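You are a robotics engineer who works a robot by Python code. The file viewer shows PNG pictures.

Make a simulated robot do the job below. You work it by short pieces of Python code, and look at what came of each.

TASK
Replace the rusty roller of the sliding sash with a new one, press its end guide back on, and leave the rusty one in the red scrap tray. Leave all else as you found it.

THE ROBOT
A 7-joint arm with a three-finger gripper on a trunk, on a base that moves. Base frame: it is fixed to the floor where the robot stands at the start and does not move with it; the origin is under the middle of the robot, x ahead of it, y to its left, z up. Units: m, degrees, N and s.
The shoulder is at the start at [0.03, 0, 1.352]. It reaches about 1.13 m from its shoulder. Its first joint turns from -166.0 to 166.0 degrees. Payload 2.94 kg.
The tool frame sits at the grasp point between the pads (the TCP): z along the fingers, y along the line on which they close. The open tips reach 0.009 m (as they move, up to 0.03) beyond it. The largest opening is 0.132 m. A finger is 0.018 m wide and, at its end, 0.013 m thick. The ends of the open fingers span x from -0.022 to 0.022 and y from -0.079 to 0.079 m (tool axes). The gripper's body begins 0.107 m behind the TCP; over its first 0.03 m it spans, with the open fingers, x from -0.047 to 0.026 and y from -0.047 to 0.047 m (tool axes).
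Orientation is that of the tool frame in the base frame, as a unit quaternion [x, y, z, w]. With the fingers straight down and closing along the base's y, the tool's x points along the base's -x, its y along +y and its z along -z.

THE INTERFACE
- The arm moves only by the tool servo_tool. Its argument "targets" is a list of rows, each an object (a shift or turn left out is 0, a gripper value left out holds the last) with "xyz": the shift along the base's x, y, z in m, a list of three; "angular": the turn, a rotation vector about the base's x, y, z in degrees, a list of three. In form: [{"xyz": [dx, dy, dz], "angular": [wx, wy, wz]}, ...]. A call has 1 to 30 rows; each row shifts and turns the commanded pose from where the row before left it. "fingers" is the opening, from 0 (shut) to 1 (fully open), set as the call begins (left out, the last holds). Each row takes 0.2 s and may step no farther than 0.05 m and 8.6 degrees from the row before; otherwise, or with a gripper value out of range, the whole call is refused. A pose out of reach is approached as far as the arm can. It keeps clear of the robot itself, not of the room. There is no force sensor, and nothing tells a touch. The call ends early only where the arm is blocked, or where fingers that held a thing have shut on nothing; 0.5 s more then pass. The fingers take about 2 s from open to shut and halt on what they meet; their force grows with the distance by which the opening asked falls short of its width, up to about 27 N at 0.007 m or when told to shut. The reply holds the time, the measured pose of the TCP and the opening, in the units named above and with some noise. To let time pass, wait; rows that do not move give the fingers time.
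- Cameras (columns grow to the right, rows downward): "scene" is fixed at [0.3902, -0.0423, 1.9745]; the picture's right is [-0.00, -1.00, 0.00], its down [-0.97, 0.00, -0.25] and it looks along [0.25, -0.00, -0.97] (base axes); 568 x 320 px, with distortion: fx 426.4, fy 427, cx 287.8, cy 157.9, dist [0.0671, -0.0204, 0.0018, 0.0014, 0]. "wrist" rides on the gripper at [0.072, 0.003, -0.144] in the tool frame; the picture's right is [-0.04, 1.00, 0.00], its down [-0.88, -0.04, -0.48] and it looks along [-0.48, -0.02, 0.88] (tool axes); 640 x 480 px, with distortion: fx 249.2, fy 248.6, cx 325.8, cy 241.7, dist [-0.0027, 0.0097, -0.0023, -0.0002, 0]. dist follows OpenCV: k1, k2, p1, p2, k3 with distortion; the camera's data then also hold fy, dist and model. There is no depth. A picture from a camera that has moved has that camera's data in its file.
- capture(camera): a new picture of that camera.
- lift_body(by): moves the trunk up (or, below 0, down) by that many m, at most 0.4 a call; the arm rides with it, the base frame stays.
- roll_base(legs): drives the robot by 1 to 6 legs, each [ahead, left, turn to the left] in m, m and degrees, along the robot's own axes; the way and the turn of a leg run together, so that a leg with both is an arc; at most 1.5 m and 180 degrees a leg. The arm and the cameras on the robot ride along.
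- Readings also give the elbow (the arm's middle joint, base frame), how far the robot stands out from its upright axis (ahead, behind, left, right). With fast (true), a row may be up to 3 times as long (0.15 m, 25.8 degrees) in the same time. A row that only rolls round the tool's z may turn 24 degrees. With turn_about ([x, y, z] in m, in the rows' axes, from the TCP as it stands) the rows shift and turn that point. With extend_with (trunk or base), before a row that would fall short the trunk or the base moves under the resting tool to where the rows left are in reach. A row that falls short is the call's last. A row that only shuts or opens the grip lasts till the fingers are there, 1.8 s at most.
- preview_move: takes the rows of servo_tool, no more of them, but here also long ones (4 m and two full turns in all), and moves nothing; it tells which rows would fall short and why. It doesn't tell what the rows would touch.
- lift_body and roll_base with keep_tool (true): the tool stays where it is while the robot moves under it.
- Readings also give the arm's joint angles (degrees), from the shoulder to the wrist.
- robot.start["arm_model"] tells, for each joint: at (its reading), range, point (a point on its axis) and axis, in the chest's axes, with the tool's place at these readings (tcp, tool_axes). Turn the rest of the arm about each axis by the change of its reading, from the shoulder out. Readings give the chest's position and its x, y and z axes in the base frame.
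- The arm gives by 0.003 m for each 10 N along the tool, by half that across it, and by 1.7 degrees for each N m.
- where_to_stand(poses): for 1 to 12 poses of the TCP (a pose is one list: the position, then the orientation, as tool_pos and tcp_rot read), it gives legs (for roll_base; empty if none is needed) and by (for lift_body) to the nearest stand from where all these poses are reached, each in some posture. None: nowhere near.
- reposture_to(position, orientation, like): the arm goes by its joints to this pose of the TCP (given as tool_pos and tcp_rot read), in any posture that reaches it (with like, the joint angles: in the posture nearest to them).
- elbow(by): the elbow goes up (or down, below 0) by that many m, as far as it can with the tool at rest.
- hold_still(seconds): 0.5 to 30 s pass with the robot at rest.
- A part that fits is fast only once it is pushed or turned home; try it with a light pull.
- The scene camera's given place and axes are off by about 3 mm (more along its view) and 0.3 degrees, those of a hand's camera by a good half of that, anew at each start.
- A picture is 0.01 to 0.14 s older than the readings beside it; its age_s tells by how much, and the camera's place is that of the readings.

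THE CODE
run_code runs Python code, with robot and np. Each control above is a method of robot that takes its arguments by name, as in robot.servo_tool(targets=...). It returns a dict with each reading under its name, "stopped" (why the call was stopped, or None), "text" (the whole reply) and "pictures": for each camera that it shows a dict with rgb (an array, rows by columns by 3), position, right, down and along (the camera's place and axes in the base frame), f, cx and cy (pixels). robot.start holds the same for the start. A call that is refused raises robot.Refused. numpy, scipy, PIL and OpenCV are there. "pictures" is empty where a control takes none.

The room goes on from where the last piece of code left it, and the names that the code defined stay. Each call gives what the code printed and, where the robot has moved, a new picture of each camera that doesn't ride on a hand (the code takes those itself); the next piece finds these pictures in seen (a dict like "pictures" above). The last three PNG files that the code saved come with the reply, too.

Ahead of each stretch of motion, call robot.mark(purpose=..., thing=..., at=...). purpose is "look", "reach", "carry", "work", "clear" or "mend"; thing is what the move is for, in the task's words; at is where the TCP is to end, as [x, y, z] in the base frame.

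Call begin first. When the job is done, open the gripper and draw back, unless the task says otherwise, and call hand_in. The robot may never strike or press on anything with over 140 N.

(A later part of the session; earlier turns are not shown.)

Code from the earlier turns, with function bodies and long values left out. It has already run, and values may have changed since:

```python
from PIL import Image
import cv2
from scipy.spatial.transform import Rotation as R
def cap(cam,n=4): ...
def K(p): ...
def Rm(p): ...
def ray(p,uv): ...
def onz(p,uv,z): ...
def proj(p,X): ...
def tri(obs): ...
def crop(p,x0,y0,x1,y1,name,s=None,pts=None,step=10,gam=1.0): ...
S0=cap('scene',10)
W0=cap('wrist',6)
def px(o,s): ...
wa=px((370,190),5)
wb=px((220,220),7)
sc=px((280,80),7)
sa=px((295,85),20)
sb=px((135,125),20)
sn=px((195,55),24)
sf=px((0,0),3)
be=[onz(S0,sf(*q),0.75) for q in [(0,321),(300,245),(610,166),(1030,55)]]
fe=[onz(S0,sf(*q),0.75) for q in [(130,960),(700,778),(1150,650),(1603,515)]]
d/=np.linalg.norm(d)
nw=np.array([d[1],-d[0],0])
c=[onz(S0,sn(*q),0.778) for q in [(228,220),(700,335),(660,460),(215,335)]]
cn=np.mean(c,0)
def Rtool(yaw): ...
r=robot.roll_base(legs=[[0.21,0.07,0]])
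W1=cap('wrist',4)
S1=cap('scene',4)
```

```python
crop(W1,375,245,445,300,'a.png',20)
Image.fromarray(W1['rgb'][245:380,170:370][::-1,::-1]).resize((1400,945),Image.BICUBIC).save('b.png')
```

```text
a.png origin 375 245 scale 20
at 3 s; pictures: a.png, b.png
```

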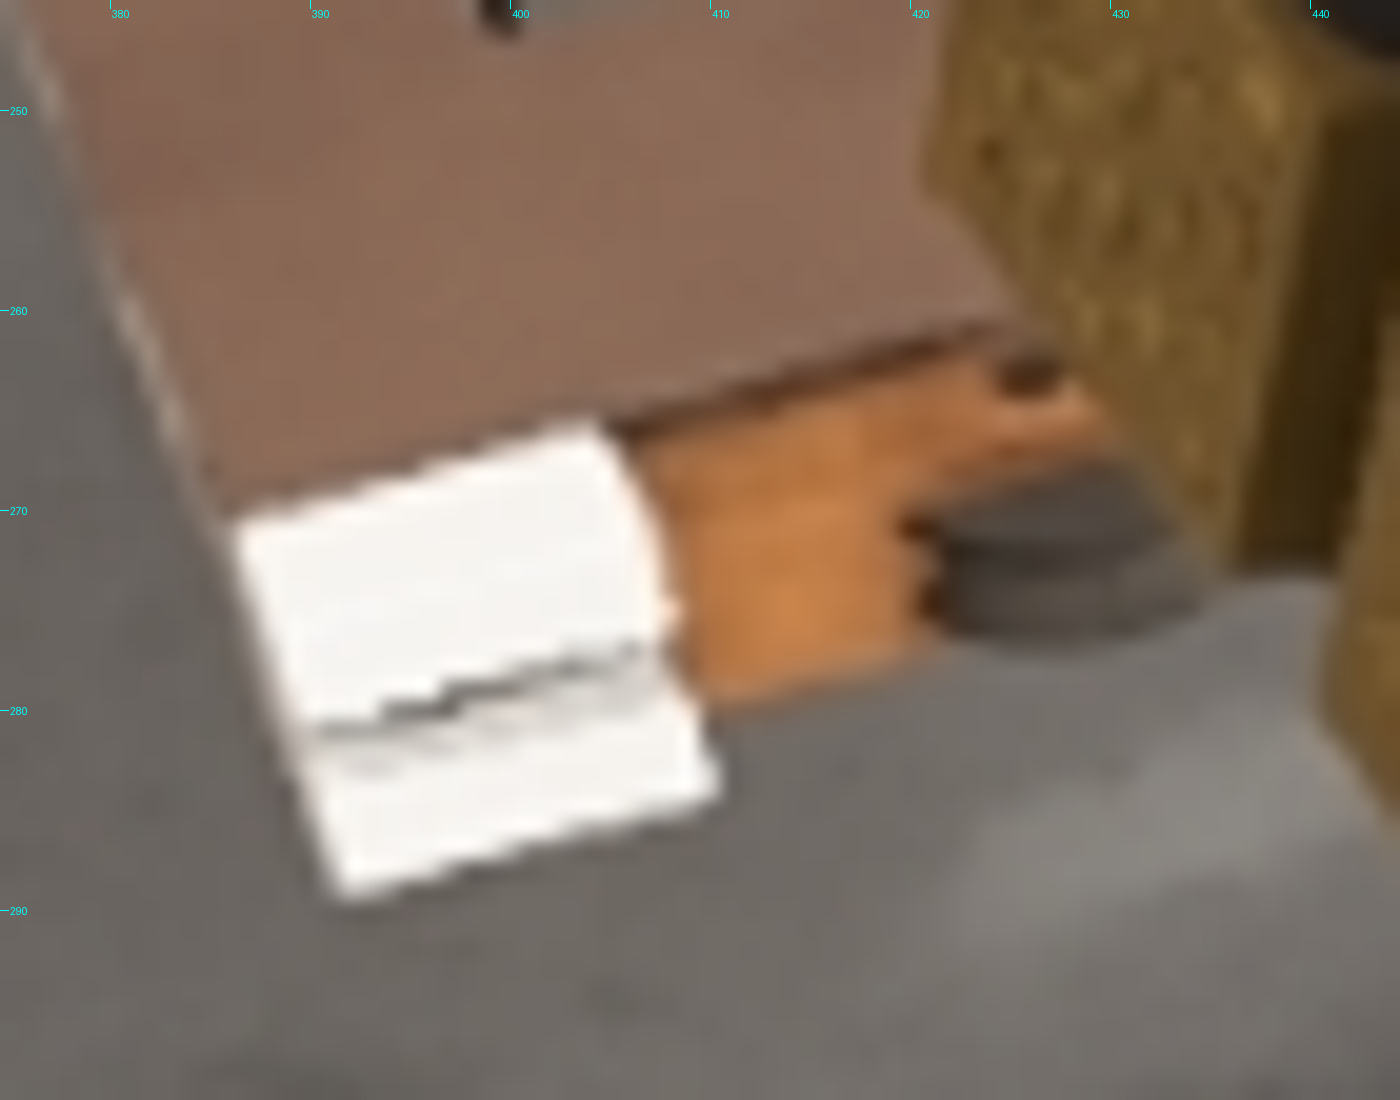

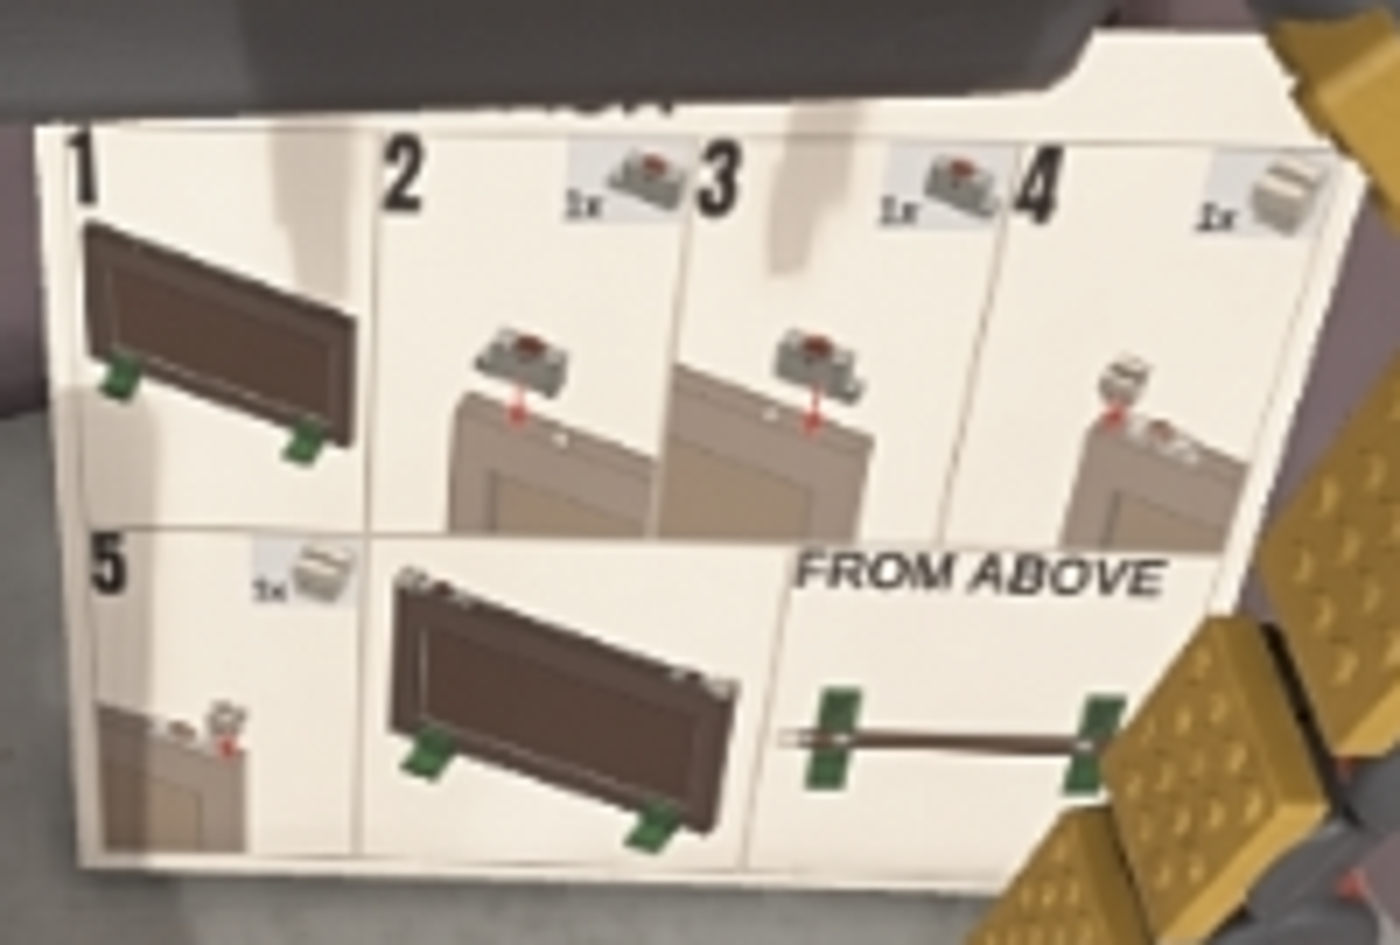

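```python
w1=px((375,245),20)
for n,o in [('top far out',[(S0,sa(1022,192)),(W1,w1(338,905))]),('top far in',[(S0,sa(785,258)),(W1,w1(725,797))]),('bot near in',[(S0,sa(848,503)),(W1,w1(592,420)),(W0,wa(303,840))]),('bot near out',[(S0,sa(1082,437)),(W1,w1(232,525))])]:
    print(n,*tri(o))
def state(n=4):
    rs=[robot.capture(camera='wrist') for i in range(n)]
    pos=np.mean([r['tool_pos'] for r in rs],0); rot=R.from_quat([r['tcp_rot'] for r in rs]).mean()
    return pos,rot,np.mean([r['finger_gap'] for r in rs])
def rows_to(wps,p0,r0,step=0.04,astep=8.0):
    rows=[]
    for w in wps:
        p1=np.array(w[0],float); r1=w[1] if w[1] is not None else r0
        st=w[2] if len(w)>2 else step
        rv=np.degrees((r1*r0.inv()).as_rotvec()); d=p1-p0
        n=int(max(1,np.ceil(np.linalg.norm(d)/st),np.ceil(np.linalg.norm(rv)/astep)))
        rows+=[{'xyz':(d/n).tolist(),'angular':(rv/n).tolist()}]*n
        p0,r0=p1,r1
    return rows
def go(wps,fingers=None,preview=False,**kw):
    p0,r0,g=state()
    rows=rows_to(wps,p0,r0)
    if preview:
        print(len(rows),robot.preview_move(targets=rows)['text']); return
    if fingers is not None: kw['fingers']=fingers
    r=robot.servo_tool(targets=rows,**kw); print(len(rows),'rows',r['stopped']); print(r['text']); return r
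print(state())
RS=Rtool(-73.8)
go([([0.768,-0.168,1.15],RS)],preview=True)
go([([0.768,-0.168,1.15],RS),([0.95,0.18,1.13],Rtool(-104)),([0.984,0.184,0.79],Rtool(-104))],preview=True)
```

```text
top far out [ 0.7875 -0.1801  1.0468] [array([ 0.87, -1.03]), array([ 1.2 , -1.64])]
top far in [ 0.7801 -0.1521  1.0451] [array([ 0.73, -1.04]), array([ 1.04, -1.64])]
bot near in [ 0.7546 -0.1609  1.0337] [array([ 1.13, -1.24]), array([ 1.39, -1.26]), array([ 0.19, -0.66])]
bot near out [ 0.7617 -0.1875  1.0344] [array([ 0.7 , -0.95]), array([ 0.96, -1.52])]
Traceback (most recent call last):
  File "code8", line 26, in <module>
    print(state())
          ~~~~~^^
  File "code8", line 7, in state
    pos=np.mean([r['tool_pos'] for r in rs],0); rot=R.from_quat([r['tcp_rot'] for r in rs]).mean()
                 ~^^^^^^^^^^^^
KeyError: 'tool_pos'
at 3 s; pictures: none, as the robot has not moved
```

```python
c=robot.capture(camera='wrist'); print(c.keys(), c['text'])
for i in range(4):
    q=robot.capture(camera='wrist')['pictures']['wrist']; print(q['position'],q['right'],q['down'],q['along'])
print(r.keys())
q=robot.preview_move(targets=[{'xyz':[0,0,0]}]); print(q.keys(),q['text'])
for P,rr in [(W0,robot.start),(W1,r)]:
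    Rt=R.from_quat(rr['tcp_rot']); print(Rt.inv().apply(P['position']-rr['tool_pos'])); print(Rt.inv().as_matrix()@Rm(P))
```

```text
dict_keys(['stopped', 'text', 'taken', 'pictures']) taken
[ 0.5476 -0.2688  1.3391] [0.0446 0.999  0.0009] [ 0.8799 -0.0397  0.4737] [ 0.4732 -0.0204 -0.8807]
[ 0.5476 -0.2688  1.3391] [0.0446 0.999  0.0009] [ 0.8799 -0.0397  0.4737] [ 0.4732 -0.0204 -0.8807]
[ 0.5476 -0.2688  1.3391] [0.0446 0.999  0.0009] [ 0.8799 -0.0397  0.4737] [ 0.4732 -0.0204 -0.8807]
[ 0.5476 -0.2688  1.3391] [0.0446 0.999  0.0009] [ 0.8799 -0.0397  0.4737] [ 0.4732 -0.0204 -0.8807]
dict_keys(['stopped', 'text', 'time', 'tool_pos', 'tcp_rot', 'finger_gap', 'joint angles', 'elbow', 'trunk travel left (down, up)', 'robot x, y, heading', 'stands out', 'chest position', 'chest axes', 'pictures'])
dict_keys(['stopped', 'text', 'every row is in reach', 'pictures']) every row is in reach
[ 0.072   0.0042 -0.1428]
[[-0.0429 -0.8781 -0.4765]
 [ 0.9991 -0.0377 -0.0204]
 [-0.0001 -0.4768  0.879 ]]
[ 0.073   0.0039 -0.1447]
[[-0.0426 -0.879  -0.475 ]
 [ 0.9991 -0.037  -0.0212]
 [ 0.001  -0.4755  0.8797]]
at 3 s; pictures: scene
```

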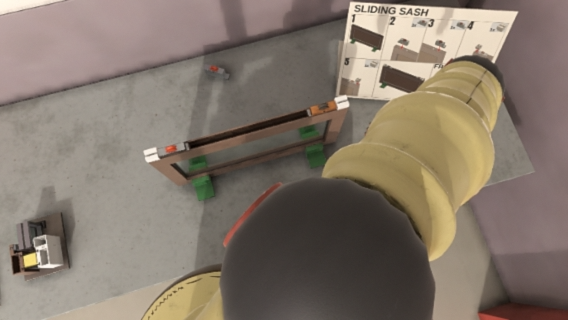

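```python
CAL=[(W0,robot.start),(W1,r)]
CTp=np.array([0.0722,0.0033,-0.1438])
CTr=R.from_matrix([R.from_quat(rr['tcp_rot']).inv().as_matrix()@Rm(P) for P,rr in CAL]).mean()
def toolpose(P):
    rot=R.from_matrix(Rm(P))*CTr.inv(); return P['position']-rot.apply(CTp),rot
def state():
    P=robot.capture(camera='wrist')['pictures']['wrist']; p,rot=toolpose(P); return p,rot,None
def go(wps,fingers=None,preview=False,**kw):
    p0,r0,g=state()
    rows=rows_to(wps,p0,r0)
    if preview:
        t=robot.preview_move(targets=rows)['text']; print(len(rows),t); return t
    if fingers is not None: kw['fingers']=fingers
    r=robot.servo_tool(targets=rows,**kw); print(len(rows),'rows',r['stopped']); print(r['text']); 
    P=robot.capture(camera='wrist')['pictures']['wrist']; CAL.append((P,r)); print('cam-derived',toolpose(P)[0],np.degrees((toolpose(P)[1]*RS.inv()).as_rotvec()))
    return r
RS=Rtool(-73.8)
t=go([([0.768,-0.168,1.15],RS)],preview=True)
go([([0.768,-0.168,1.15],RS),([0.95,0.18,1.13],Rtool(-104),0.2),([0.984,0.184,0.79],Rtool(-104),0.1)],preview=True)
if 'every row' in t:
    robot.mark(purpose='reach',thing='end guide',at=[0.772,-0.170,1.065])
    r=go([([0.771,-0.170,1.14],RS)],fingers=0.35)
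    W2=cap('wrist',4); crop(W2,0,0,640,480,'w.png',2,step=50)
```

```text
14 every row is in reach
22 every row is in reach
14 rows None
time: 6.7
tool_pos: [0.7677, -0.1684, 1.1425]
tcp_rot: [0.8, -0.6, -0.003, 0.0]
finger_gap: 0.0459
joint angles: [24.4, 20.2, 24.3, 93.1, 0.1, 42.4, -130.9]
elbow: [0.4804, -0.0382, 1.6924]
joints allow a turn about the tool's z of: [300.0, -40.0]
trunk travel left (down, up): [-0.415, 0.125]
robot x, y, heading: [0.2114, 0.071, -0.4]
stands out: [0.623, 0.286, 0.27, 0.332]
chest position: [0.2178, 0.0689, 1.3505]
chest axes: [[1.0, -0.0033, -0.0046], [0.0033, 1.0, 0.0009], [0.0046, -0.0009, 1.0]]
cam-derived [ 0.7685 -0.1672  1.1418] [0.1144 0.2957 0.0011]
w.png origin 0 0 scale 2
at 7 s; pictures: scene, w.png
```

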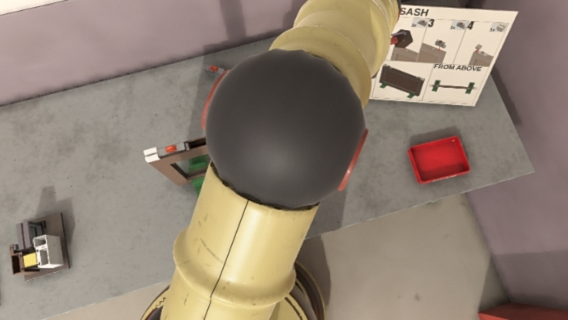

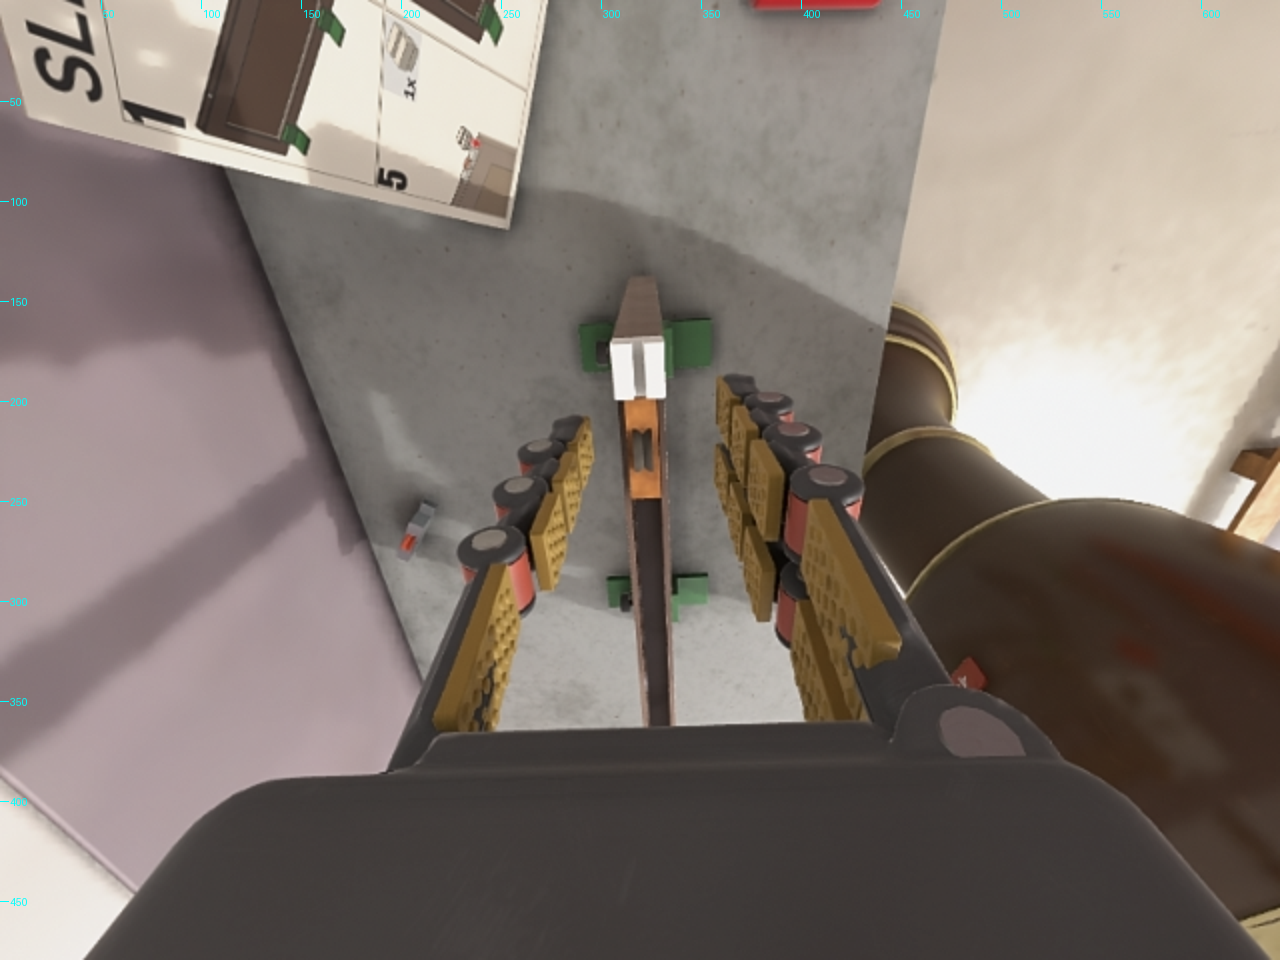

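```python
crop(W2,280,155,380,260,'a.png',11)
crop(W2,220,170,440,380,'b.png',5)
# predicted pad corners
def tp(P,pts):
    p,rot=toolpose(P); return proj(P,p+rot.apply(pts))
def totool(P,uv,axis,val):
    p,rot=toolpose(P); d=rot.inv().apply(ray(P,uv)); return CTp+d*(val-CTp[axis])/d[axis]
g=0.023
for z in [0.025,0.03]:
    print(tp(W2,[[0.009,-g,z],[-0.009,-g,z],[0.022,g,z],[0.004,g,z],[-0.004,g,z],[-0.022,g,z]]))
crop(W2,190,240,230,290,'c.png',20)
```

```text
a.png origin 280 155 scale 11
b.png origin 220 170 scale 5
[[293.0704 208.5246]
 [295.6    231.0195]
 [357.5771 188.1081]
 [357.1226 212.4812]
 [356.9338 222.5779]
 [356.5352 243.8209]]
[[293.8564 206.0886]
 [296.2929 228.1799]
 [356.7886 186.0806]
 [356.3818 209.9705]
 [356.2126 219.8839]
 [355.8546 240.7735]]
c.png origin 190 240 scale 20
at 7 s; pictures: a.png, b.png, c.png
```

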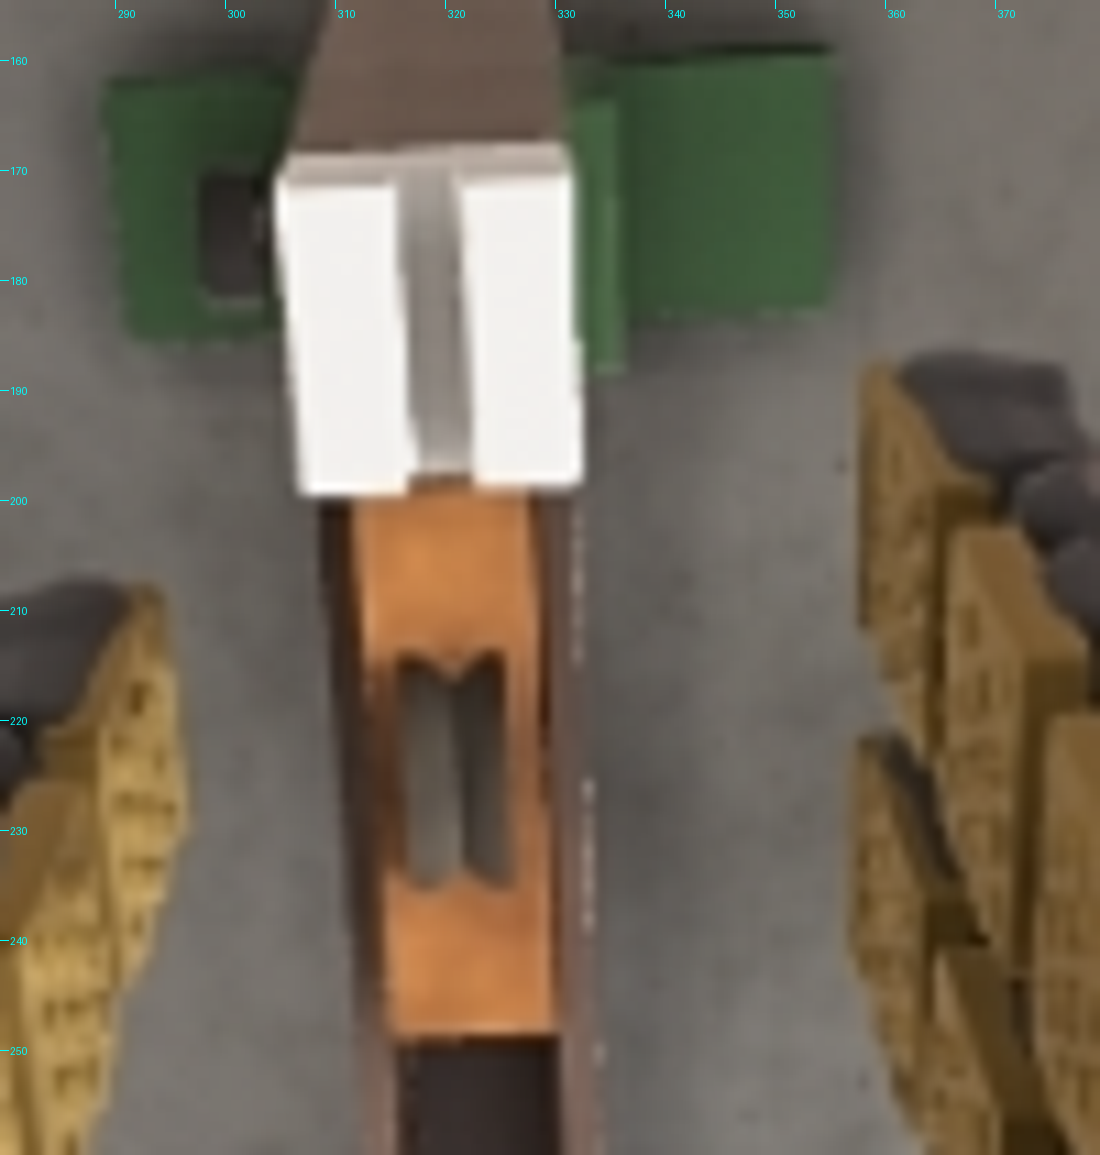

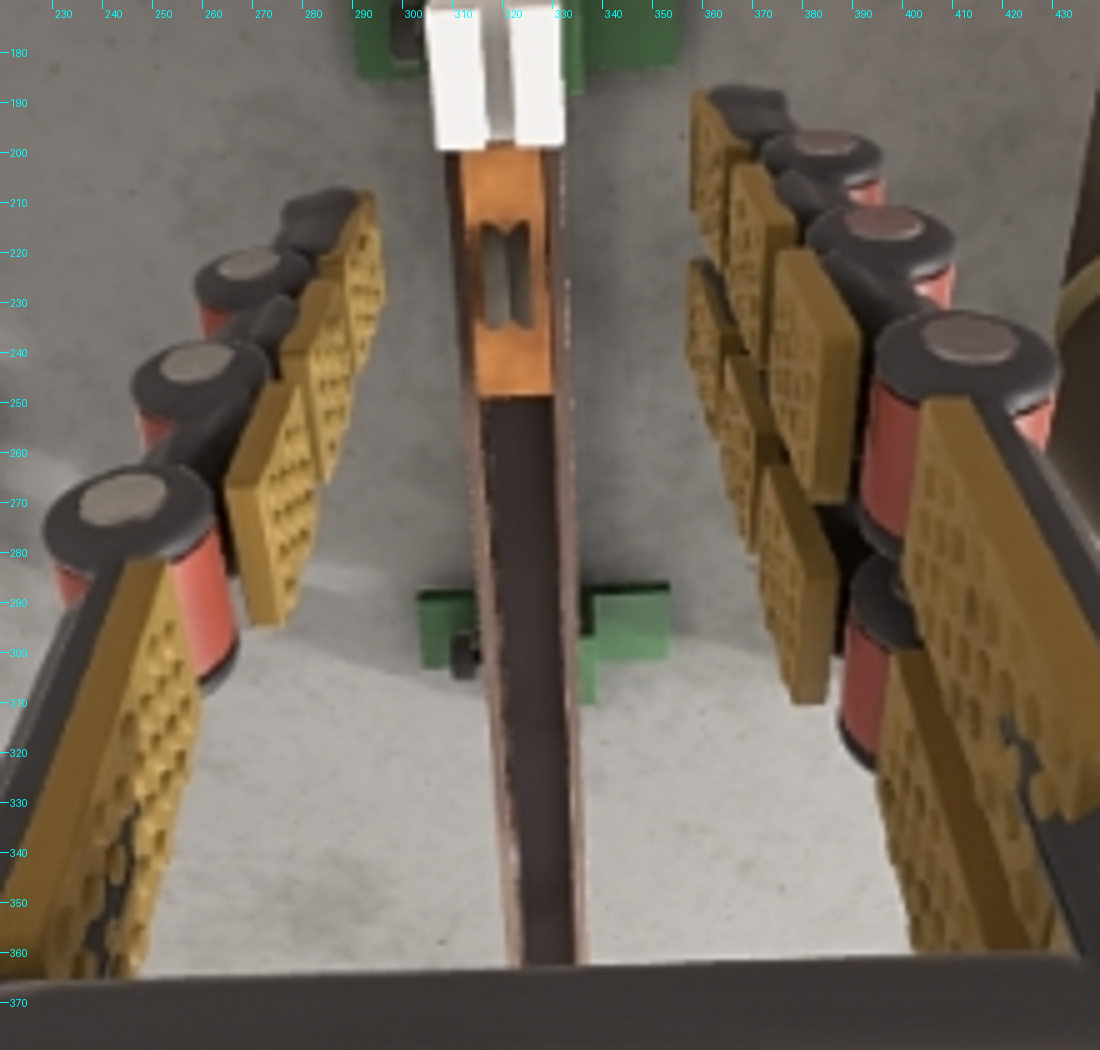

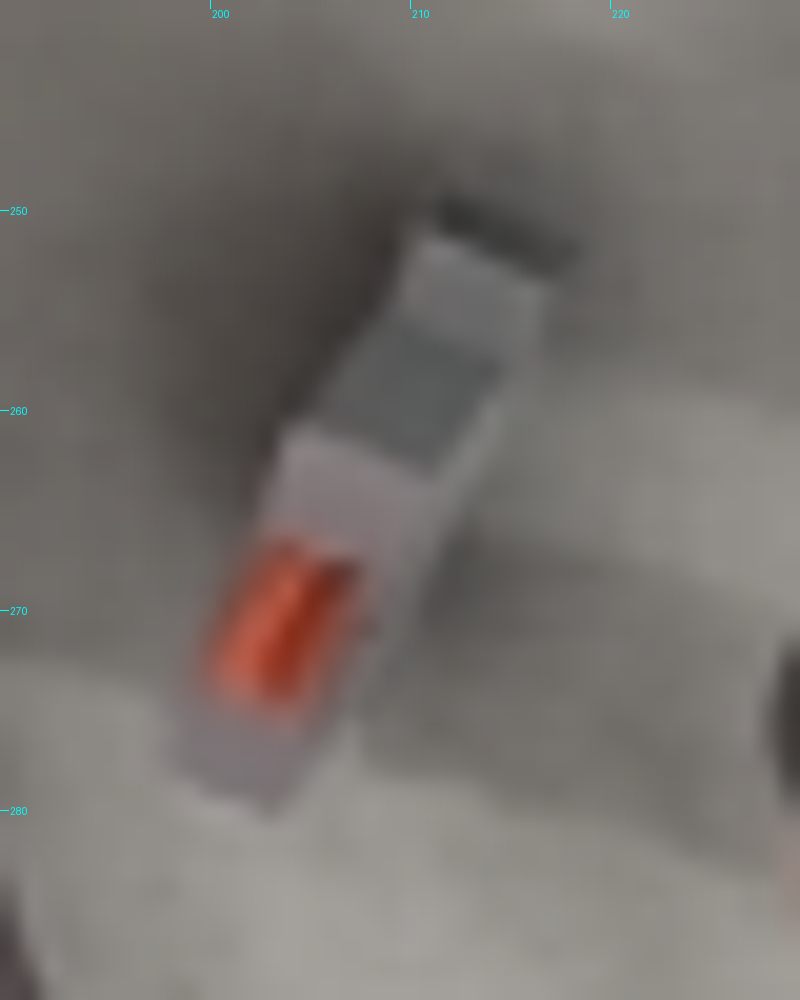

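```python
w2=px((280,155),11); f2=px((0,0),2); w2c=px((190,240),20); w2b=px((220,170),5)
OB={'g top far out':[(S0,sa(1022,192)),(W1,w1(338,905)),(W2,w2(274,187))],
'g top far in':[(S0,sa(785,258)),(W1,w1(725,797)),(W2,w2(299,496))],
'g bot near in':[(S0,sa(848,503)),(W1,w1(592,420)),(W0,wa(303,840))],
'g bot near out':[(S0,sa(1082,437)),(W1,w1(228,525)),(W2,w2(566,143))],
'sash bot R':[(S0,sc(385,434)),(W0,wa(72,428)),(W1,f2(726,415)),(W2,f2(655,277))],
'card LB':[(W0,wb(1112,637)),(W1,f2(717,513)),(W2,f2(510,229))],
'card LT':[(S0,sf(1052,6)),(W2,f2(28,117))],
'card RB':[(S0,sc(1364,184)),(W0,wb(187,612))],
'inner top R':[(S0,sa(738,682)),(W0,wa(272,717)),(W1,w1(500,42))],
'axle':[(S0,sa(585,530)),(W0,wa(386,833)),(W1,w1(1028,376))],
'speck':[(S0,sc(871,436)),(W0,wb(648,387))],
'speck2':[(S0,sf(665,633)),(W0,wa(762,53)),(W1,f2(1045,212))],
'bench corner':[(S0,sf(1604,515)),(W1,f2(243,360))],
'sash bot L':[(S0,sf(537,557)),(W0,wa(980,180))],
'new top tail far':[(S0,sn(700,335)),(W2,w2c(287,423))],
'new top tail near':[(S0,sn(660,465)),(W2,w2c(430,480))],
'new tail far':[(S0,sn(830,455)),(W2,w2c(422,232))],
'rusty blunt far':[(S0,sa(298,445)),(W2,w2(390,1038))],
}
for k,o in OB.items(): print(k,*tri(o))
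from scipy.optimize import least_squares
def adj(P,d):
    Q=dict(P); M=Rm(P); Q['position']=P['position']+M@d[:3]; M2=M@R.from_rotvec(d[3:]).as_matrix(); Q['right'],Q['down'],Q['along']=M2.T; return Q
FT=[(W2,[0.009,-0.023],w2(163,582)),(W2,[-0.009,-0.023],w2(190,822)),(W2,[0.022,0.023],w2(862,358)),(W2,[0.004,0.023],w2(859,625)),(W2,[-0.004,0.023],w2(850,735)),(W2,[-0.022,0.023],w2(847,962))]
def BA():
    keys=list(OB); X0=np.array([tri(OB[k])[0] for k in keys])
    def f(v):
        dw,ds,zt=v[:6],v[6:12],v[12]; X=v[13:].reshape(-1,3); res=[dw[:3]/0.0015,dw[3:]/0.0025,ds[:3]/0.003,ds[3:]/0.005,[(zt-0.028)/0.002]]
        for k,x in zip(keys,X):
            for P,uv in OB[k]:
                res.append((proj(adj(P,ds if P['f']>400 else dw),x)[0]-uv)/0.4)
        for P,xy,uv in FT:
            p,rot=toolpose(P); res.append((proj(adj(P,dw),p+rot.apply([*xy,zt]))[0]-uv)/0.7)
        return np.concatenate(res)
    s=least_squares(f,np.r_[np.zeros(12),0.028,X0.ravel()],loss='soft_l1',x_scale=0.001)
    print('rms',np.sqrt(np.mean(s.fun**2)),'dw',s.x[:6],'ds',s.x[6:12],'tip',s.x[12])
    return s.x[:6],s.x[6:12],dict(zip(keys,s.x[13:].reshape(-1,3)))
dw,ds,XX=BA()
for k in XX: print(k,XX[k])
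```

```text
g top far out [ 0.7908 -0.1796  1.0426] [array([ 0.38, -1.61]), array([ 0.67, -1.72]), array([ 1.36, -0.15])]
g top far in [ 0.783  -0.1516  1.0411] [array([ 0.31, -1.54]), array([ 0.34, -1.71]), array([1.12, 0.19])]
g bot near in [ 0.7546 -0.1609  1.0337] [array([ 1.13, -1.24]), array([ 1.39, -1.26]), array([ 0.19, -0.66])]
g bot near out [ 0.7658 -0.1869  1.0283] [array([ 0.03, -1.59]), array([ 0.47, -1.64]), array([ 1.51, -0.56])]
sash bot R [ 0.7667 -0.1855  0.7513] [array([ 0.85, -2.54]), array([ 0.9 , -1.25]), array([ 0.49, -1.03]), array([ 0.99, -0.59])]
card LB [ 0.9144 -0.1937  0.7459] [array([0.27, 0.17]), array([ 0.4 , -0.43]), array([-0.31, -1.21])]
card LT [ 1.0543 -0.2039  1.0116] [array([ 0.42, -0.5 ]), array([2.65, 1.87])]
card RB [ 0.8673 -0.6044  0.759 ] [array([ 0.54, -0.09]), array([ 0.48, -0.15])]
inner top R [ 0.7533 -0.1534  0.9779] [array([ 0.99, -1.47]), array([ 0.14, -0.41]), array([ 1.19, -1.74])]
axle [ 0.7519 -0.1301  1.0336] [array([ 1.14, -1.46]), array([ 0.54, -0.74]), array([ 1.04, -1.45])]
speck [ 0.7595 -0.3925  0.7497] [array([ 1.1 , -0.55]), array([ 1.01, -0.65])]
speck2 [0.5622 0.15   0.7323] [array([ 0.51, -2.13]), array([ 0.28, -1.62]), array([ 1.07, -1.29])]
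bench corner [ 0.6703 -0.7475  0.7604] [array([ 0.03, -1.46]), array([-0.42, -1.86])]
sash bot L [0.6321 0.274  0.7483] [array([ 0.62, -1.33]), array([ 1.14, -1.43])]
new top tail far [0.9909 0.1541 0.7721] [array([-0.16, -1.14]), array([ 1.53, -0.25])]
new top tail near [0.9738 0.159  0.7712] [array([-0.22, -1.28]), array([ 1.68, -0.31])]
new tail far [0.9859 0.1408 0.7464] [array([-0.15, -0.9 ]), array([ 1.18, -0.21])]
rusty blunt far [ 0.7611 -0.0929  1.0324] [array([-0.44, -0.65]), array([ 1.4 , -0.74])]
rms 0.5145752406088022 dw [-0.0005  0.0005 -0.0006  0.0053  0.0009  0.0013] ds [ 0.0004 -0.0014  0.0013  0.0039  0.0012  0.0001] tip 0.028946967824687652
g top far out [ 0.7925 -0.1802  1.0423]
g top far in [ 0.7847 -0.1524  1.0411]
g bot near in [ 0.7581 -0.1607  1.0301]
g bot near out [ 0.7675 -0.1873  1.028 ]
sash bot R [ 0.7685 -0.1861  0.7464]
card LB [ 0.9158 -0.1938  0.7392]
card LT [ 1.0634 -0.2054  1.005 ]
card RB [ 0.8824 -0.6153  0.7371]
inner top R [ 0.7571 -0.1531  0.9733]
axle [ 0.7553 -0.1297  1.0303]
speck [ 0.7699 -0.3967  0.7321]
speck2 [0.5621 0.1484 0.7354]
bench corner [ 0.6728 -0.752   0.7552]
sash bot L [0.6344 0.2739 0.7477]
new top tail far [0.9944 0.1518 0.7723]
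new top tail near [0.9773 0.1565 0.7717]
new tail far [0.9892 0.1383 0.7467]
rusty blunt far [ 0.7634 -0.0952  1.0368]
at 7 s; pictures: none, as the robot has not moved
```

```python
A2=adj(W2,dw)
a=onz(A2,w2(428,148),1.028); b=onz(A2,w2b(548,960),1.028); print(a,b,np.degrees(np.arctan2(*(a-b)[[1,0]])))
r=go([([0.776,-0.170,1.087],RS,0.03)])
W3=cap('wrist',4); crop(W3,275,165,385,285,'a.png',9); crop(W3,220,120,440,380,'b.png',4)
```

```text
[ 0.7798 -0.1835  1.028 ] [0.6956 0.1077 1.028 ] -73.87601214596862
2 rows None
time: 7.5
tool_pos: [0.7766, -0.1739, 1.0892]
tcp_rot: [0.8, -0.601, 0.0, -0.003]
finger_gap: 0.0459
joint angles: [24.7, 24.8, 26.4, 91.2, 0.6, 37.4, -131.5]
elbow: [0.5082, -0.0544, 1.6627]
joints allow a turn about the tool's z of: [300.0, -40.0]
trunk travel left (down, up): [-0.415, 0.125]
robot x, y, heading: [0.2114, 0.071, -0.4]
stands out: [0.629, 0.285, 0.27, 0.337]
chest position: [0.2186, 0.0688, 1.3497]
chest axes: [[1.0, -0.0033, -0.0054], [0.0033, 1.0, 0.0014], [0.0054, -0.0014, 1.0]]
cam-derived [ 0.7745 -0.1722  1.0894] [ 0.2631 -0.0969 -0.0382]
a.png origin 275 165 scale 9
b.png origin 220 120 scale 4
at 7 s; pictures: scene, a.png, b.png
```

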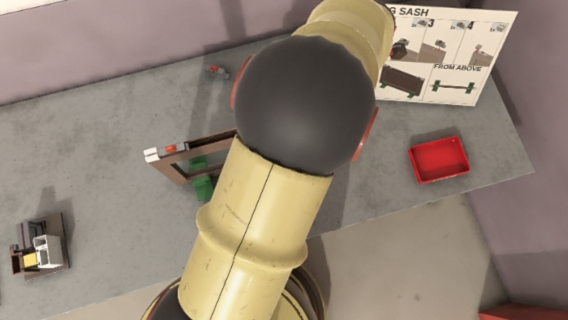

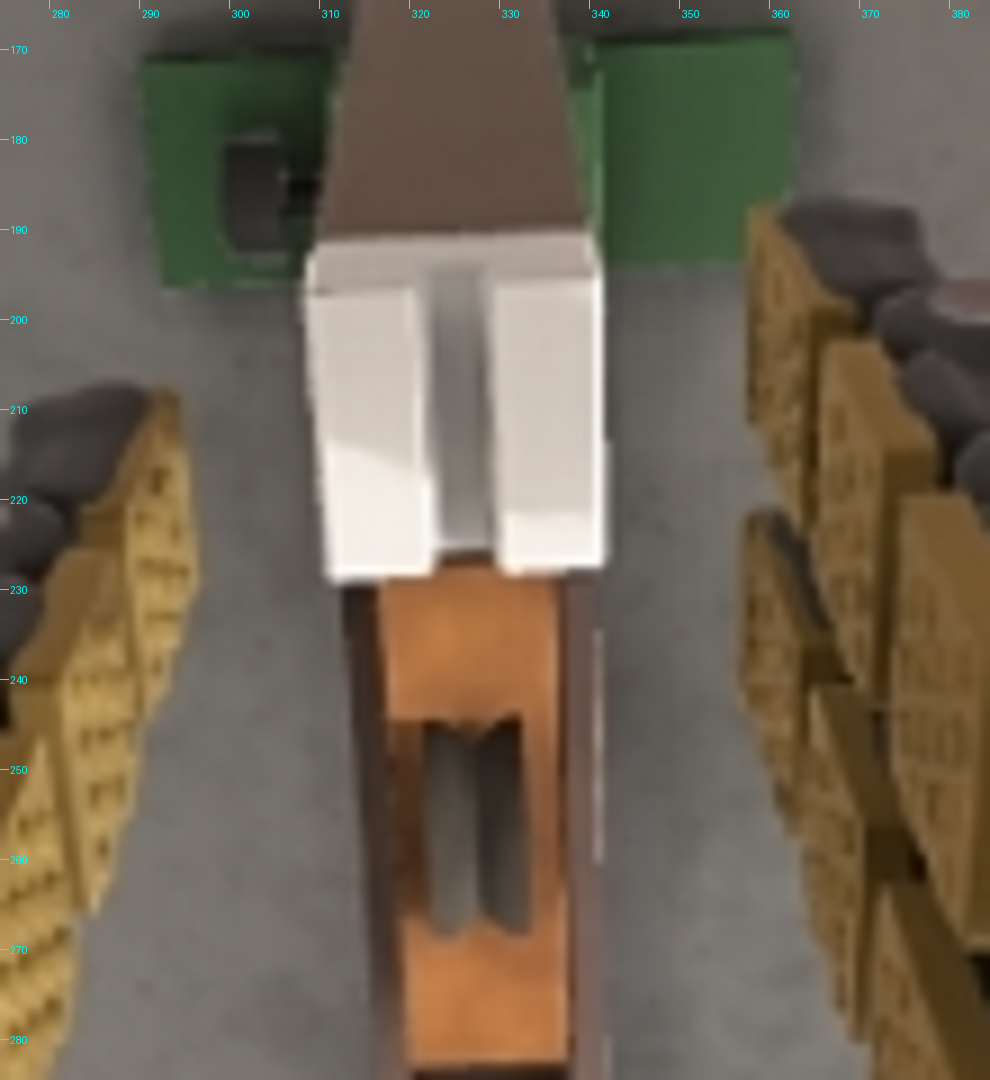

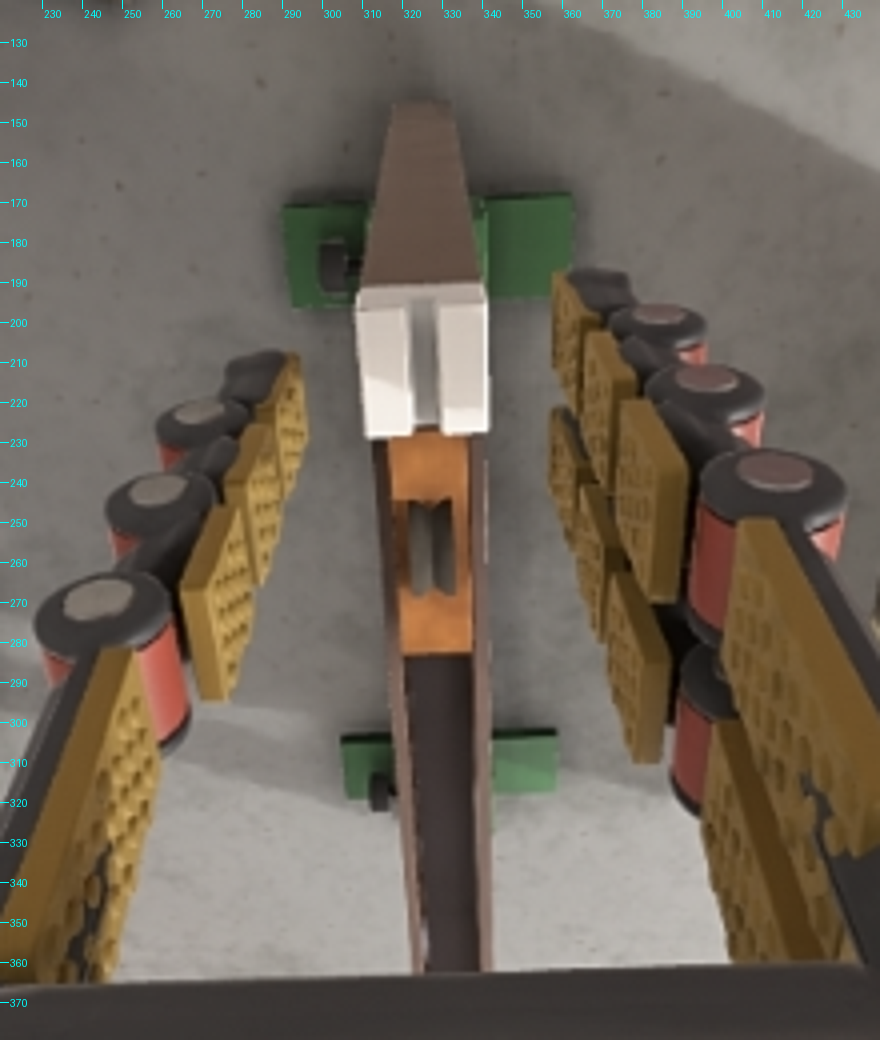

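```python
W3b=cap('wrist',4); print(toolpose(W3)[0],toolpose(W3b)[0],W3b['age_s'])
print(cv2.phaseCorrelate(cv2.cvtColor(W3['rgb'][165:285,300:355],cv2.COLOR_RGB2GRAY).astype(float),cv2.cvtColor(W3b['rgb'][165:285,300:355],cv2.COLOR_RGB2GRAY).astype(float)))
w3=px((275,165),9); w3b=px((220,120),4)
OB['g top far out'].append((W3,w3(304,296)));OB['g top far in'].append((W3,w3(326,583)));OB['g bot near out'].append((W3,w3(594,229)))
OB['g top near out']=[(W2,w2(573,177)),(W3,w3(603,280))];OB['g top near in']=[(W2,w2(584,485)),(W3,w3(608,569))];OB['g bot far out']=[(W2,w2(291,153)),(W3,w3(315,243))]
OB['rusty blunt far'].append((W3,w3(406,1069)));OB['rusty blunt near']=[(W2,w2(560,1033)),(W3,w3(570,1063))]
OB['sash bot R'].append((W3,w3b(452,101)))
dw,ds,XX=BA()
p,rot=toolpose(W3)
for k in XX: 
    if k[0] in 'gra': print(k,XX[k],rot.inv().apply(XX[k]-p))
for P,rr in CAL:
    Rt=R.from_quat(rr['tcp_rot']); print(Rt.inv().apply(P['position']-rr['tool_pos']),np.degrees((toolpose(P)[1]*Rt.inv()).as_rotvec()))
```

```text
[ 0.7745 -0.1722  1.0894] [ 0.7745 -0.1722  1.0894] 0.023
((0.0100390218859161, -0.02492302610635022), 1.0009964739180675)
rms 0.8965081137545494 dw [-0.0011 -0.0002 -0.001   0.0011  0.0039  0.0042] ds [ 0.0013 -0.0036  0.0055  0.0028  0.0015  0.0009] tip 0.02872837315461432
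g top far out [ 0.7911 -0.1806  1.0464] [ 0.0129 -0.0134  0.043 ]
g top far in [ 0.7833 -0.1528  1.0453] [-0.016  -0.0137  0.0442]
g bot near in [ 0.7572 -0.1612  1.0337] [-0.0152  0.0137  0.0557]
g bot near out [ 0.7662 -0.1877  1.0323] [0.0128 0.0125 0.057 ]
axle [ 0.7544 -0.1304  1.0342] [-0.0455  0.0079  0.0554]
rusty blunt far [ 0.7627 -0.0962  1.0415] [-0.0761 -0.0097  0.0482]
g top near out [ 0.7678 -0.1906  1.059 ] [0.016  0.0117 0.0303]
g top near in [ 0.76   -0.1645  1.056 ] [-0.0113  0.0119  0.0334]
g bot far out [ 0.7908 -0.184   1.0458] [ 0.0161 -0.0123  0.0436]
rusty blunt near [ 0.7478 -0.107   1.0502] [-0.0699  0.0076  0.0394]
[ 0.072   0.0042 -0.1428] [ 0.0307 -0.0461 -0.0081]
[ 0.073   0.0039 -0.1447] [-0.0306  0.0462  0.0081]
[ 0.071   0.0022 -0.1432] [-0.0921  0.0208 -0.0588]
[ 0.07    0.0046 -0.144 ] [-0.0116  0.1094 -0.0066]
at 7 s; pictures: none, as the robot has not moved
```

```python
VIEWS={'S0':S0,'W0':W0,'W1':W1,'W2':W2,'W3':W3}
for k,v in VIEWS.items(): v['name']=k
COR={k:adj(v,ds if k[0]=='S' else dw) for k,v in VIEWS.items()}
def fproj(p,X):
    c=(X-p['position'])@Rm(p); z=np.maximum(c[...,2],1e-3); x=c[...,0]/z;y=c[...,1]/z; r2=x*x+y*y; k1,k2,p1,p2,_=p['dist']; f=1+k1*r2+k2*r2*r2
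    u=p['f']*(x*f+2*p1*x*y+p2*(r2+2*x*x))+p['cx']; v=p['fy']*(y*f+p1*(r2+2*y*y)+2*p2*x*y)+p['cy']
    return np.stack([u,v],-1)
def ortho(P,o,a,b,na,nb,res,rgb=False):
    I,J=np.meshgrid(np.arange(na),np.arange(nb)); X=o+I[...,None]*res*a+J[...,None]*res*b
    uv=fproj(P,X).astype(np.float32)
    src=P['rgb'] if rgb else np.log(P['rgb'].astype(np.float32).mean(2)+10)
    return cv2.remap(src,uv[...,0],uv[...,1],cv2.INTER_CUBIC,borderValue=0)
def planematch(names,o,a,b,na,nb,res,tag,h=14,sr=7,thr=0.7,stride=22):
    O={}
    for k in names:
        im=ortho(COR[k],o,a,b,na,nb,res); O[k]=(cv2.GaussianBlur(im,(0,0),1.2)-cv2.GaussianBlur(im,(0,0),4),im>0.5)
    out={}
    for j in range(h+sr+8,nb-h-sr-9,stride):
        for i in range(h+sr+8,na-h-sr-9,stride):
            best=[]
            val=[k for k in names if O[k][1][j-h-sr-6:j+h+sr+7,i-h-sr-6:i+h+sr+7].all()]
            for ref in val:
                T=O[ref][0][j-h:j+h+1,i-h:i+h+1]
                gy,gx=np.gradient(T); ev=np.linalg.eigvalsh([[np.sum(gx*gx),np.sum(gx*gy)],[np.sum(gx*gy),np.sum(gy*gy)]])
                if ev[0]<0.25*ev[1] or ev[0]<1e-6: continue
                ob=[(VIEWS[ref],fproj(COR[ref],o+i*res*a+j*res*b))]
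                for k in val:
                    if k==ref: continue
                    m=cv2.matchTemplate(O[k][0][j-h-sr:j+h+sr+1,i-h-sr:i+h+sr+1],T,cv2.TM_CCOEFF_NORMED); y,x=np.unravel_index(m.argmax(),m.shape)
                    if m.max()<thr or x in(0,2*sr) or y in(0,2*sr): continue
                    dx=0.5*(m[y,x-1]-m[y,x+1])/(m[y,x-1]-2*m[y,x]+m[y,x+1]);dy=0.5*(m[y-1,x]-m[y+1,x])/(m[y-1,x]-2*m[y,x]+m[y+1,x])
                    ob.append((VIEWS[k],fproj(COR[k],o+(i+x+dx-sr)*res*a+(j+y+dy-sr)*res*b)))
                if len(ob)>len(best): best=ob
            if len(best)>=2: out[f'{tag}{i}_{j}']=best
    return out
N=np.array([np.cos(np.radians(16.2)),np.sin(np.radians(16.2)),0]); U=np.array([N[1],-N[0],0]); Z=np.array([0,0,1.])
def bench(names,z): return planematch(names,0.44*N-0.4*U+z*Z,U,N,860,410,0.0015,'_b')
ca=XX['card RB']-XX['card LB']; ca[2]=0; ca/=np.linalg.norm(ca); cb=XX['card LT']-XX['card LB']; cb-=ca*(cb@ca); cb/=np.linalg.norm(cb); co=XX['card LB']-0.02*ca-0.02*cb
def card(names): return planematch(names,co,ca,cb,390,290,0.0012,'_c',thr=0.8)
nm=['W3','W2','W1','W0','S0']
MB=bench(nm,0.745); MC=card(nm)
from collections import Counter
for M in (MB,MC): print(len(M),Counter(P['name'] for o in M.values() for P,_ in o))
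from scipy.sparse import lil_matrix
def BA2(OBS,names):
    keys=list(OBS); X0=np.array([tri([(COR[P['name']],uv) for P,uv in OBS[k]])[0] if k[:2]!='_b' else onz(COR[OBS[k][0][0]['name']],OBS[k][0][1],0.745) for k in keys])
    per={n:([],[],[]) for n in names}
    for i,k in enumerate(keys):
        for P,uv in OBS[k]:
            per[P['name']][0].append(i);per[P['name']][1].append(uv);per[P['name']][2].append(0.2 if k[0]=='_' else 0.4)
    per={n:[np.array(x) for x in v] for n,v in per.items()}
    bi=np.array([i for i,k in enumerate(keys) if k[:2]=='_b']); nv=len(names); n0=7+6*nv
    def cams(v): return {n:(adj(VIEWS[n],v[7+6*i:13+6*i]+(0 if n[0]=='S' else v[:6]))) for i,n in enumerate(names)}
    def f(v):
        X=v[n0:].reshape(-1,3); res=[v[:3]/0.0018,v[3:6]/0.003]
        for i,n in enumerate(names):
            d=v[7+6*i:13+6*i]; res.append(d/(np.array([.003,.003,.005,.005,.005,.005]) if n[0]=='S' else np.array([.001]*3+[.0012]*3)))
        C=cams(v)
        for n in names: res.append(((fproj(C[n],X[per[n][0]])-per[n][1])/per[n][2][:,None]).ravel())
        res.append((X[bi,2]-v[6])/0.0003)
        return np.concatenate(res)
    v=np.r_[np.zeros(6),0.745,np.zeros(6*nv),X0.ravel()]
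    pt=np.r_[-np.ones(6+6*nv,int),np.concatenate([np.repeat(per[n][0],2) for n in names]),bi]
    import scipy.sparse as sp, scipy.sparse.linalg as spl
    for it in range(25):
        r0=f(v); Jc=np.array([(f(v+1e-6*np.eye(1,len(v),j)[0])-r0)/1e-6 for j in range(n0)]).T
        rr=np.where(pt>=0)[0]; Jp=sp.csr_matrix((len(r0),len(v)-n0))
        for a in range(3):
            e=np.zeros(len(v)); e[n0+a::3]=1e-6; Jp=Jp+sp.csr_matrix((((f(v+e)-r0)/1e-6)[rr],(rr,pt[rr]*3+a)),shape=Jp.shape)
        J=sp.hstack([sp.csr_matrix(Jc),Jp]).tocsr(); w=1/(1+(r0/(2.0 if it>3 else 10))**2); w[pt<0]=1; w[len(w)-len(bi):]=1
        H=(J.T@sp.diags(w)@J+sp.eye(len(v))*10).tocsc(); v=v-spl.spsolve(H,J.T@(w*r0))
    r0=f(v); print('median res',np.median(np.abs(r0)),'mount',v[:6],'bench',v[6])
    for i,n in enumerate(names): print(n,v[7+6*i:13+6*i])
    return cams(v),dict(zip(keys,v[n0:].reshape(-1,3))),v[:6],v[6]
COR,XX,dw,ZB=BA2({**OB,**MB,**MC},nm)
for k in XX:
    if k[0]!='_': print(k,XX[k],[np.round(fproj(COR[P['name']],XX[k])-uv,1).tolist() for P,uv in OB[k]])
```

```text
326 Counter({'S0': 234, 'W2': 196, 'W1': 179, 'W3': 168, 'W0': 143})
94 Counter({'W1': 93, 'S0': 93, 'W0': 41, 'W2': 16, 'W3': 14})
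median res 0.18424295447925232 mount [-0.0002  0.     -0.0002  0.0039  0.0032  0.0013] bench 0.7384027907896773
W3 [-0.0007 -0.0007  0.0007 -0.0002  0.0004 -0.0005]
W2 [ 0.0008  0.0011 -0.0011 -0.0005 -0.0002 -0.0004]
W1 [ 0.     -0.      0.0002  0.0008  0.0006  0.0016]
W0 [-0.0002 -0.0003  0.0001  0.0005 -0.0003 -0.0005]
S0 [-0.0007 -0.0027  0.0036  0.0022  0.0023 -0.0002]
g top far out [ 0.7906 -0.1798  1.0446] [[0.1, -0.0], [0.2, 0.0], [0.1, 0.3], [-0.1, -0.3]]
g top far in [ 0.7829 -0.1522  1.0431] [[0.2, 0.1], [-0.4, -0.1], [0.0, 0.3], [-0.1, 0.0]]
g bot near in [ 0.7574 -0.16    1.0305] [[0.0, 0.1], [0.4, 0.0], [-0.5, 0.0]]
g bot near out [ 0.7658 -0.1871  1.0301] [[-0.3, 0.0], [-0.2, 0.1], [0.1, -0.2], [-0.1, 0.2]]
sash bot R [ 0.766  -0.186   0.7515] [[0.4, -0.6], [0.2, -0.3], [-0.7, -0.1], [0.2, -0.1], [-0.3, 0.6]]
card LB [ 0.913  -0.1928  0.7428] [[-0.1, 0.3], [-0.3, -0.4], [-0.1, 0.2]]
card LT [ 1.0608 -0.2048  1.0063] [[-0.2, 0.2], [-0.0, -0.0]]
card RB [ 0.8803 -0.6128  0.7396] [[-0.3, 0.0], [-0.3, 0.1]]
inner top R [ 0.7561 -0.1523  0.9744] [[-0.2, -0.1], [-0.5, 0.3], [0.2, -0.4]]
axle [ 0.7545 -0.129   1.031 ] [[0.0, -0.1], [-0.1, 0.1], [0.0, -0.2]]
speck [ 0.7678 -0.3951  0.7353] [[-0.0, 0.0], [-0.0, 0.0]]
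speck2 [0.5615 0.1481 0.7384] [[-0.1, -0.2], [0.1, 0.1], [-0.1, -0.2]]
bench corner [ 0.6757 -0.7601  0.7402] [[-0.0, 0.2], [-0.0, 0.2]]
sash bot L [0.6324 0.2721 0.7511] [[-0.1, 0.3], [-0.1, 0.2]]
new top tail far [0.9904 0.1503 0.7765] [[-0.0, -0.1], [0.1, -0.0]]
new top tail near [0.9734 0.155  0.7759] [[-0.0, -0.3], [0.2, -0.0]]
new tail far [0.9852 0.1368 0.7512] [[0.0, 0.2], [-0.1, 0.0]]
rusty blunt far [ 0.7618 -0.0951  1.0384] [[0.0, 0.0], [-0.1, 0.0], [0.1, -0.0]]
g top near out [ 0.7657 -0.1869  1.044 ] [[-0.0, 0.0], [0.0, -0.0]]
g top near in [ 0.7575 -0.1595  1.0421] [[0.0, -0.0], [-0.0, 0.0]]
g bot far out [ 0.7903 -0.1801  1.0309] [[-0.2, 0.0], [0.1, -0.0]]
rusty blunt near [ 0.7445 -0.099   1.037 ] [[-0.2, 0.0], [0.1, -0.0]]
at 7 s; pictures: none, as the robot has not moved
```

```python
def fitmount(dw):
    def f(v):
        d=np.r_[v[:3],dw[3:]]; res=[(v[:3]-dw[:3])/0.0012,[(v[3]-0.0285)/0.001]]
        for P,xy,uv in FT:
            p,rot=toolpose(P); res.append((proj(adj(P,d),p+rot.apply([*xy,v[3]]))[0]-uv)/0.4)
        return np.concatenate(res)
    s=least_squares(f,[0,0,0,0.028],x_scale=0.001); print(s.x,np.round(s.fun,1)); return np.r_[s.x[:3],dw[3:]]
DW=fitmount(dw)
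# camera in tool frame
TC=dict(W3); TC['position']=CTp; TC['right'],TC['down'],TC['along']=CTr.as_matrix().T; TC=adj(TC,DW)
def toolfrom(C):
    rot=R.from_matrix(Rm(C)@Rm(TC).T); return C['position']-rot.apply(TC['position']),rot
p,rot=toolfrom(COR['W3']); print(p,np.degrees((rot*RS.inv()).as_rotvec()))
G=np.mean([XX[k] for k in XX if k.startswith('g top')],0); print(G,rot.inv().apply(G-p))
def rel(d,ang=(0,0,0),n=1,**kw):
    r=robot.servo_tool(targets=[{'xyz':(np.array(d,float)/n).tolist(),'angular':(np.array(ang,float)/n).tolist()}]*n,**kw); show(r); return r
def show(r):
    P=robot.capture(camera='wrist')['pictures']['wrist']
    print('t',r['time'],'stopped',r['stopped'],'pos',r['tool_pos'],'cam',toolpose(P)[0],'rot',np.round(np.degrees((toolpose(P)[1]*RS.inv()).as_rotvec()),2),'gap',r['finger_gap'],'j',r['joint angles'],'trunk',r['trunk travel left (down, up)'])
tip=p+rot.apply([0,0,0.029]); d=np.array([G[0],G[1],1.0325])-tip; print(d)
r=rel(d,n=2)
W4=cap('wrist',4); crop(W4,275,175,385,305,'a.png',8)
```

```text
[-0.0011  0.0004 -0.0001  0.0286] [-0.8  0.3  0.1  0.1  0.1 -0.3 -0.   0.7 -0.4  0.3 -0.9 -0.4  0.7 -0.5
  0.4  0.3]
[ 0.7743 -0.1728  1.0884] [ 0.2742 -0.0865  0.0004]
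[ 0.7742 -0.1696  1.0435] [-0.0029 -0.0006  0.0449]
[-0.0002  0.0031 -0.0269]
t 8.3 stopped None pos [0.7738, -0.1684, 1.0622] cam [ 0.7734 -0.1679  1.0616] rot [ 0.24 -0.09 -0.06] gap 0.0459 j [24.3, 26.6, 27.6, 90.7, 0.6, 34.7, -131.1] trunk [-0.415, 0.125]
a.png origin 275 175 scale 8
at 8 s; pictures: scene, a.png
```

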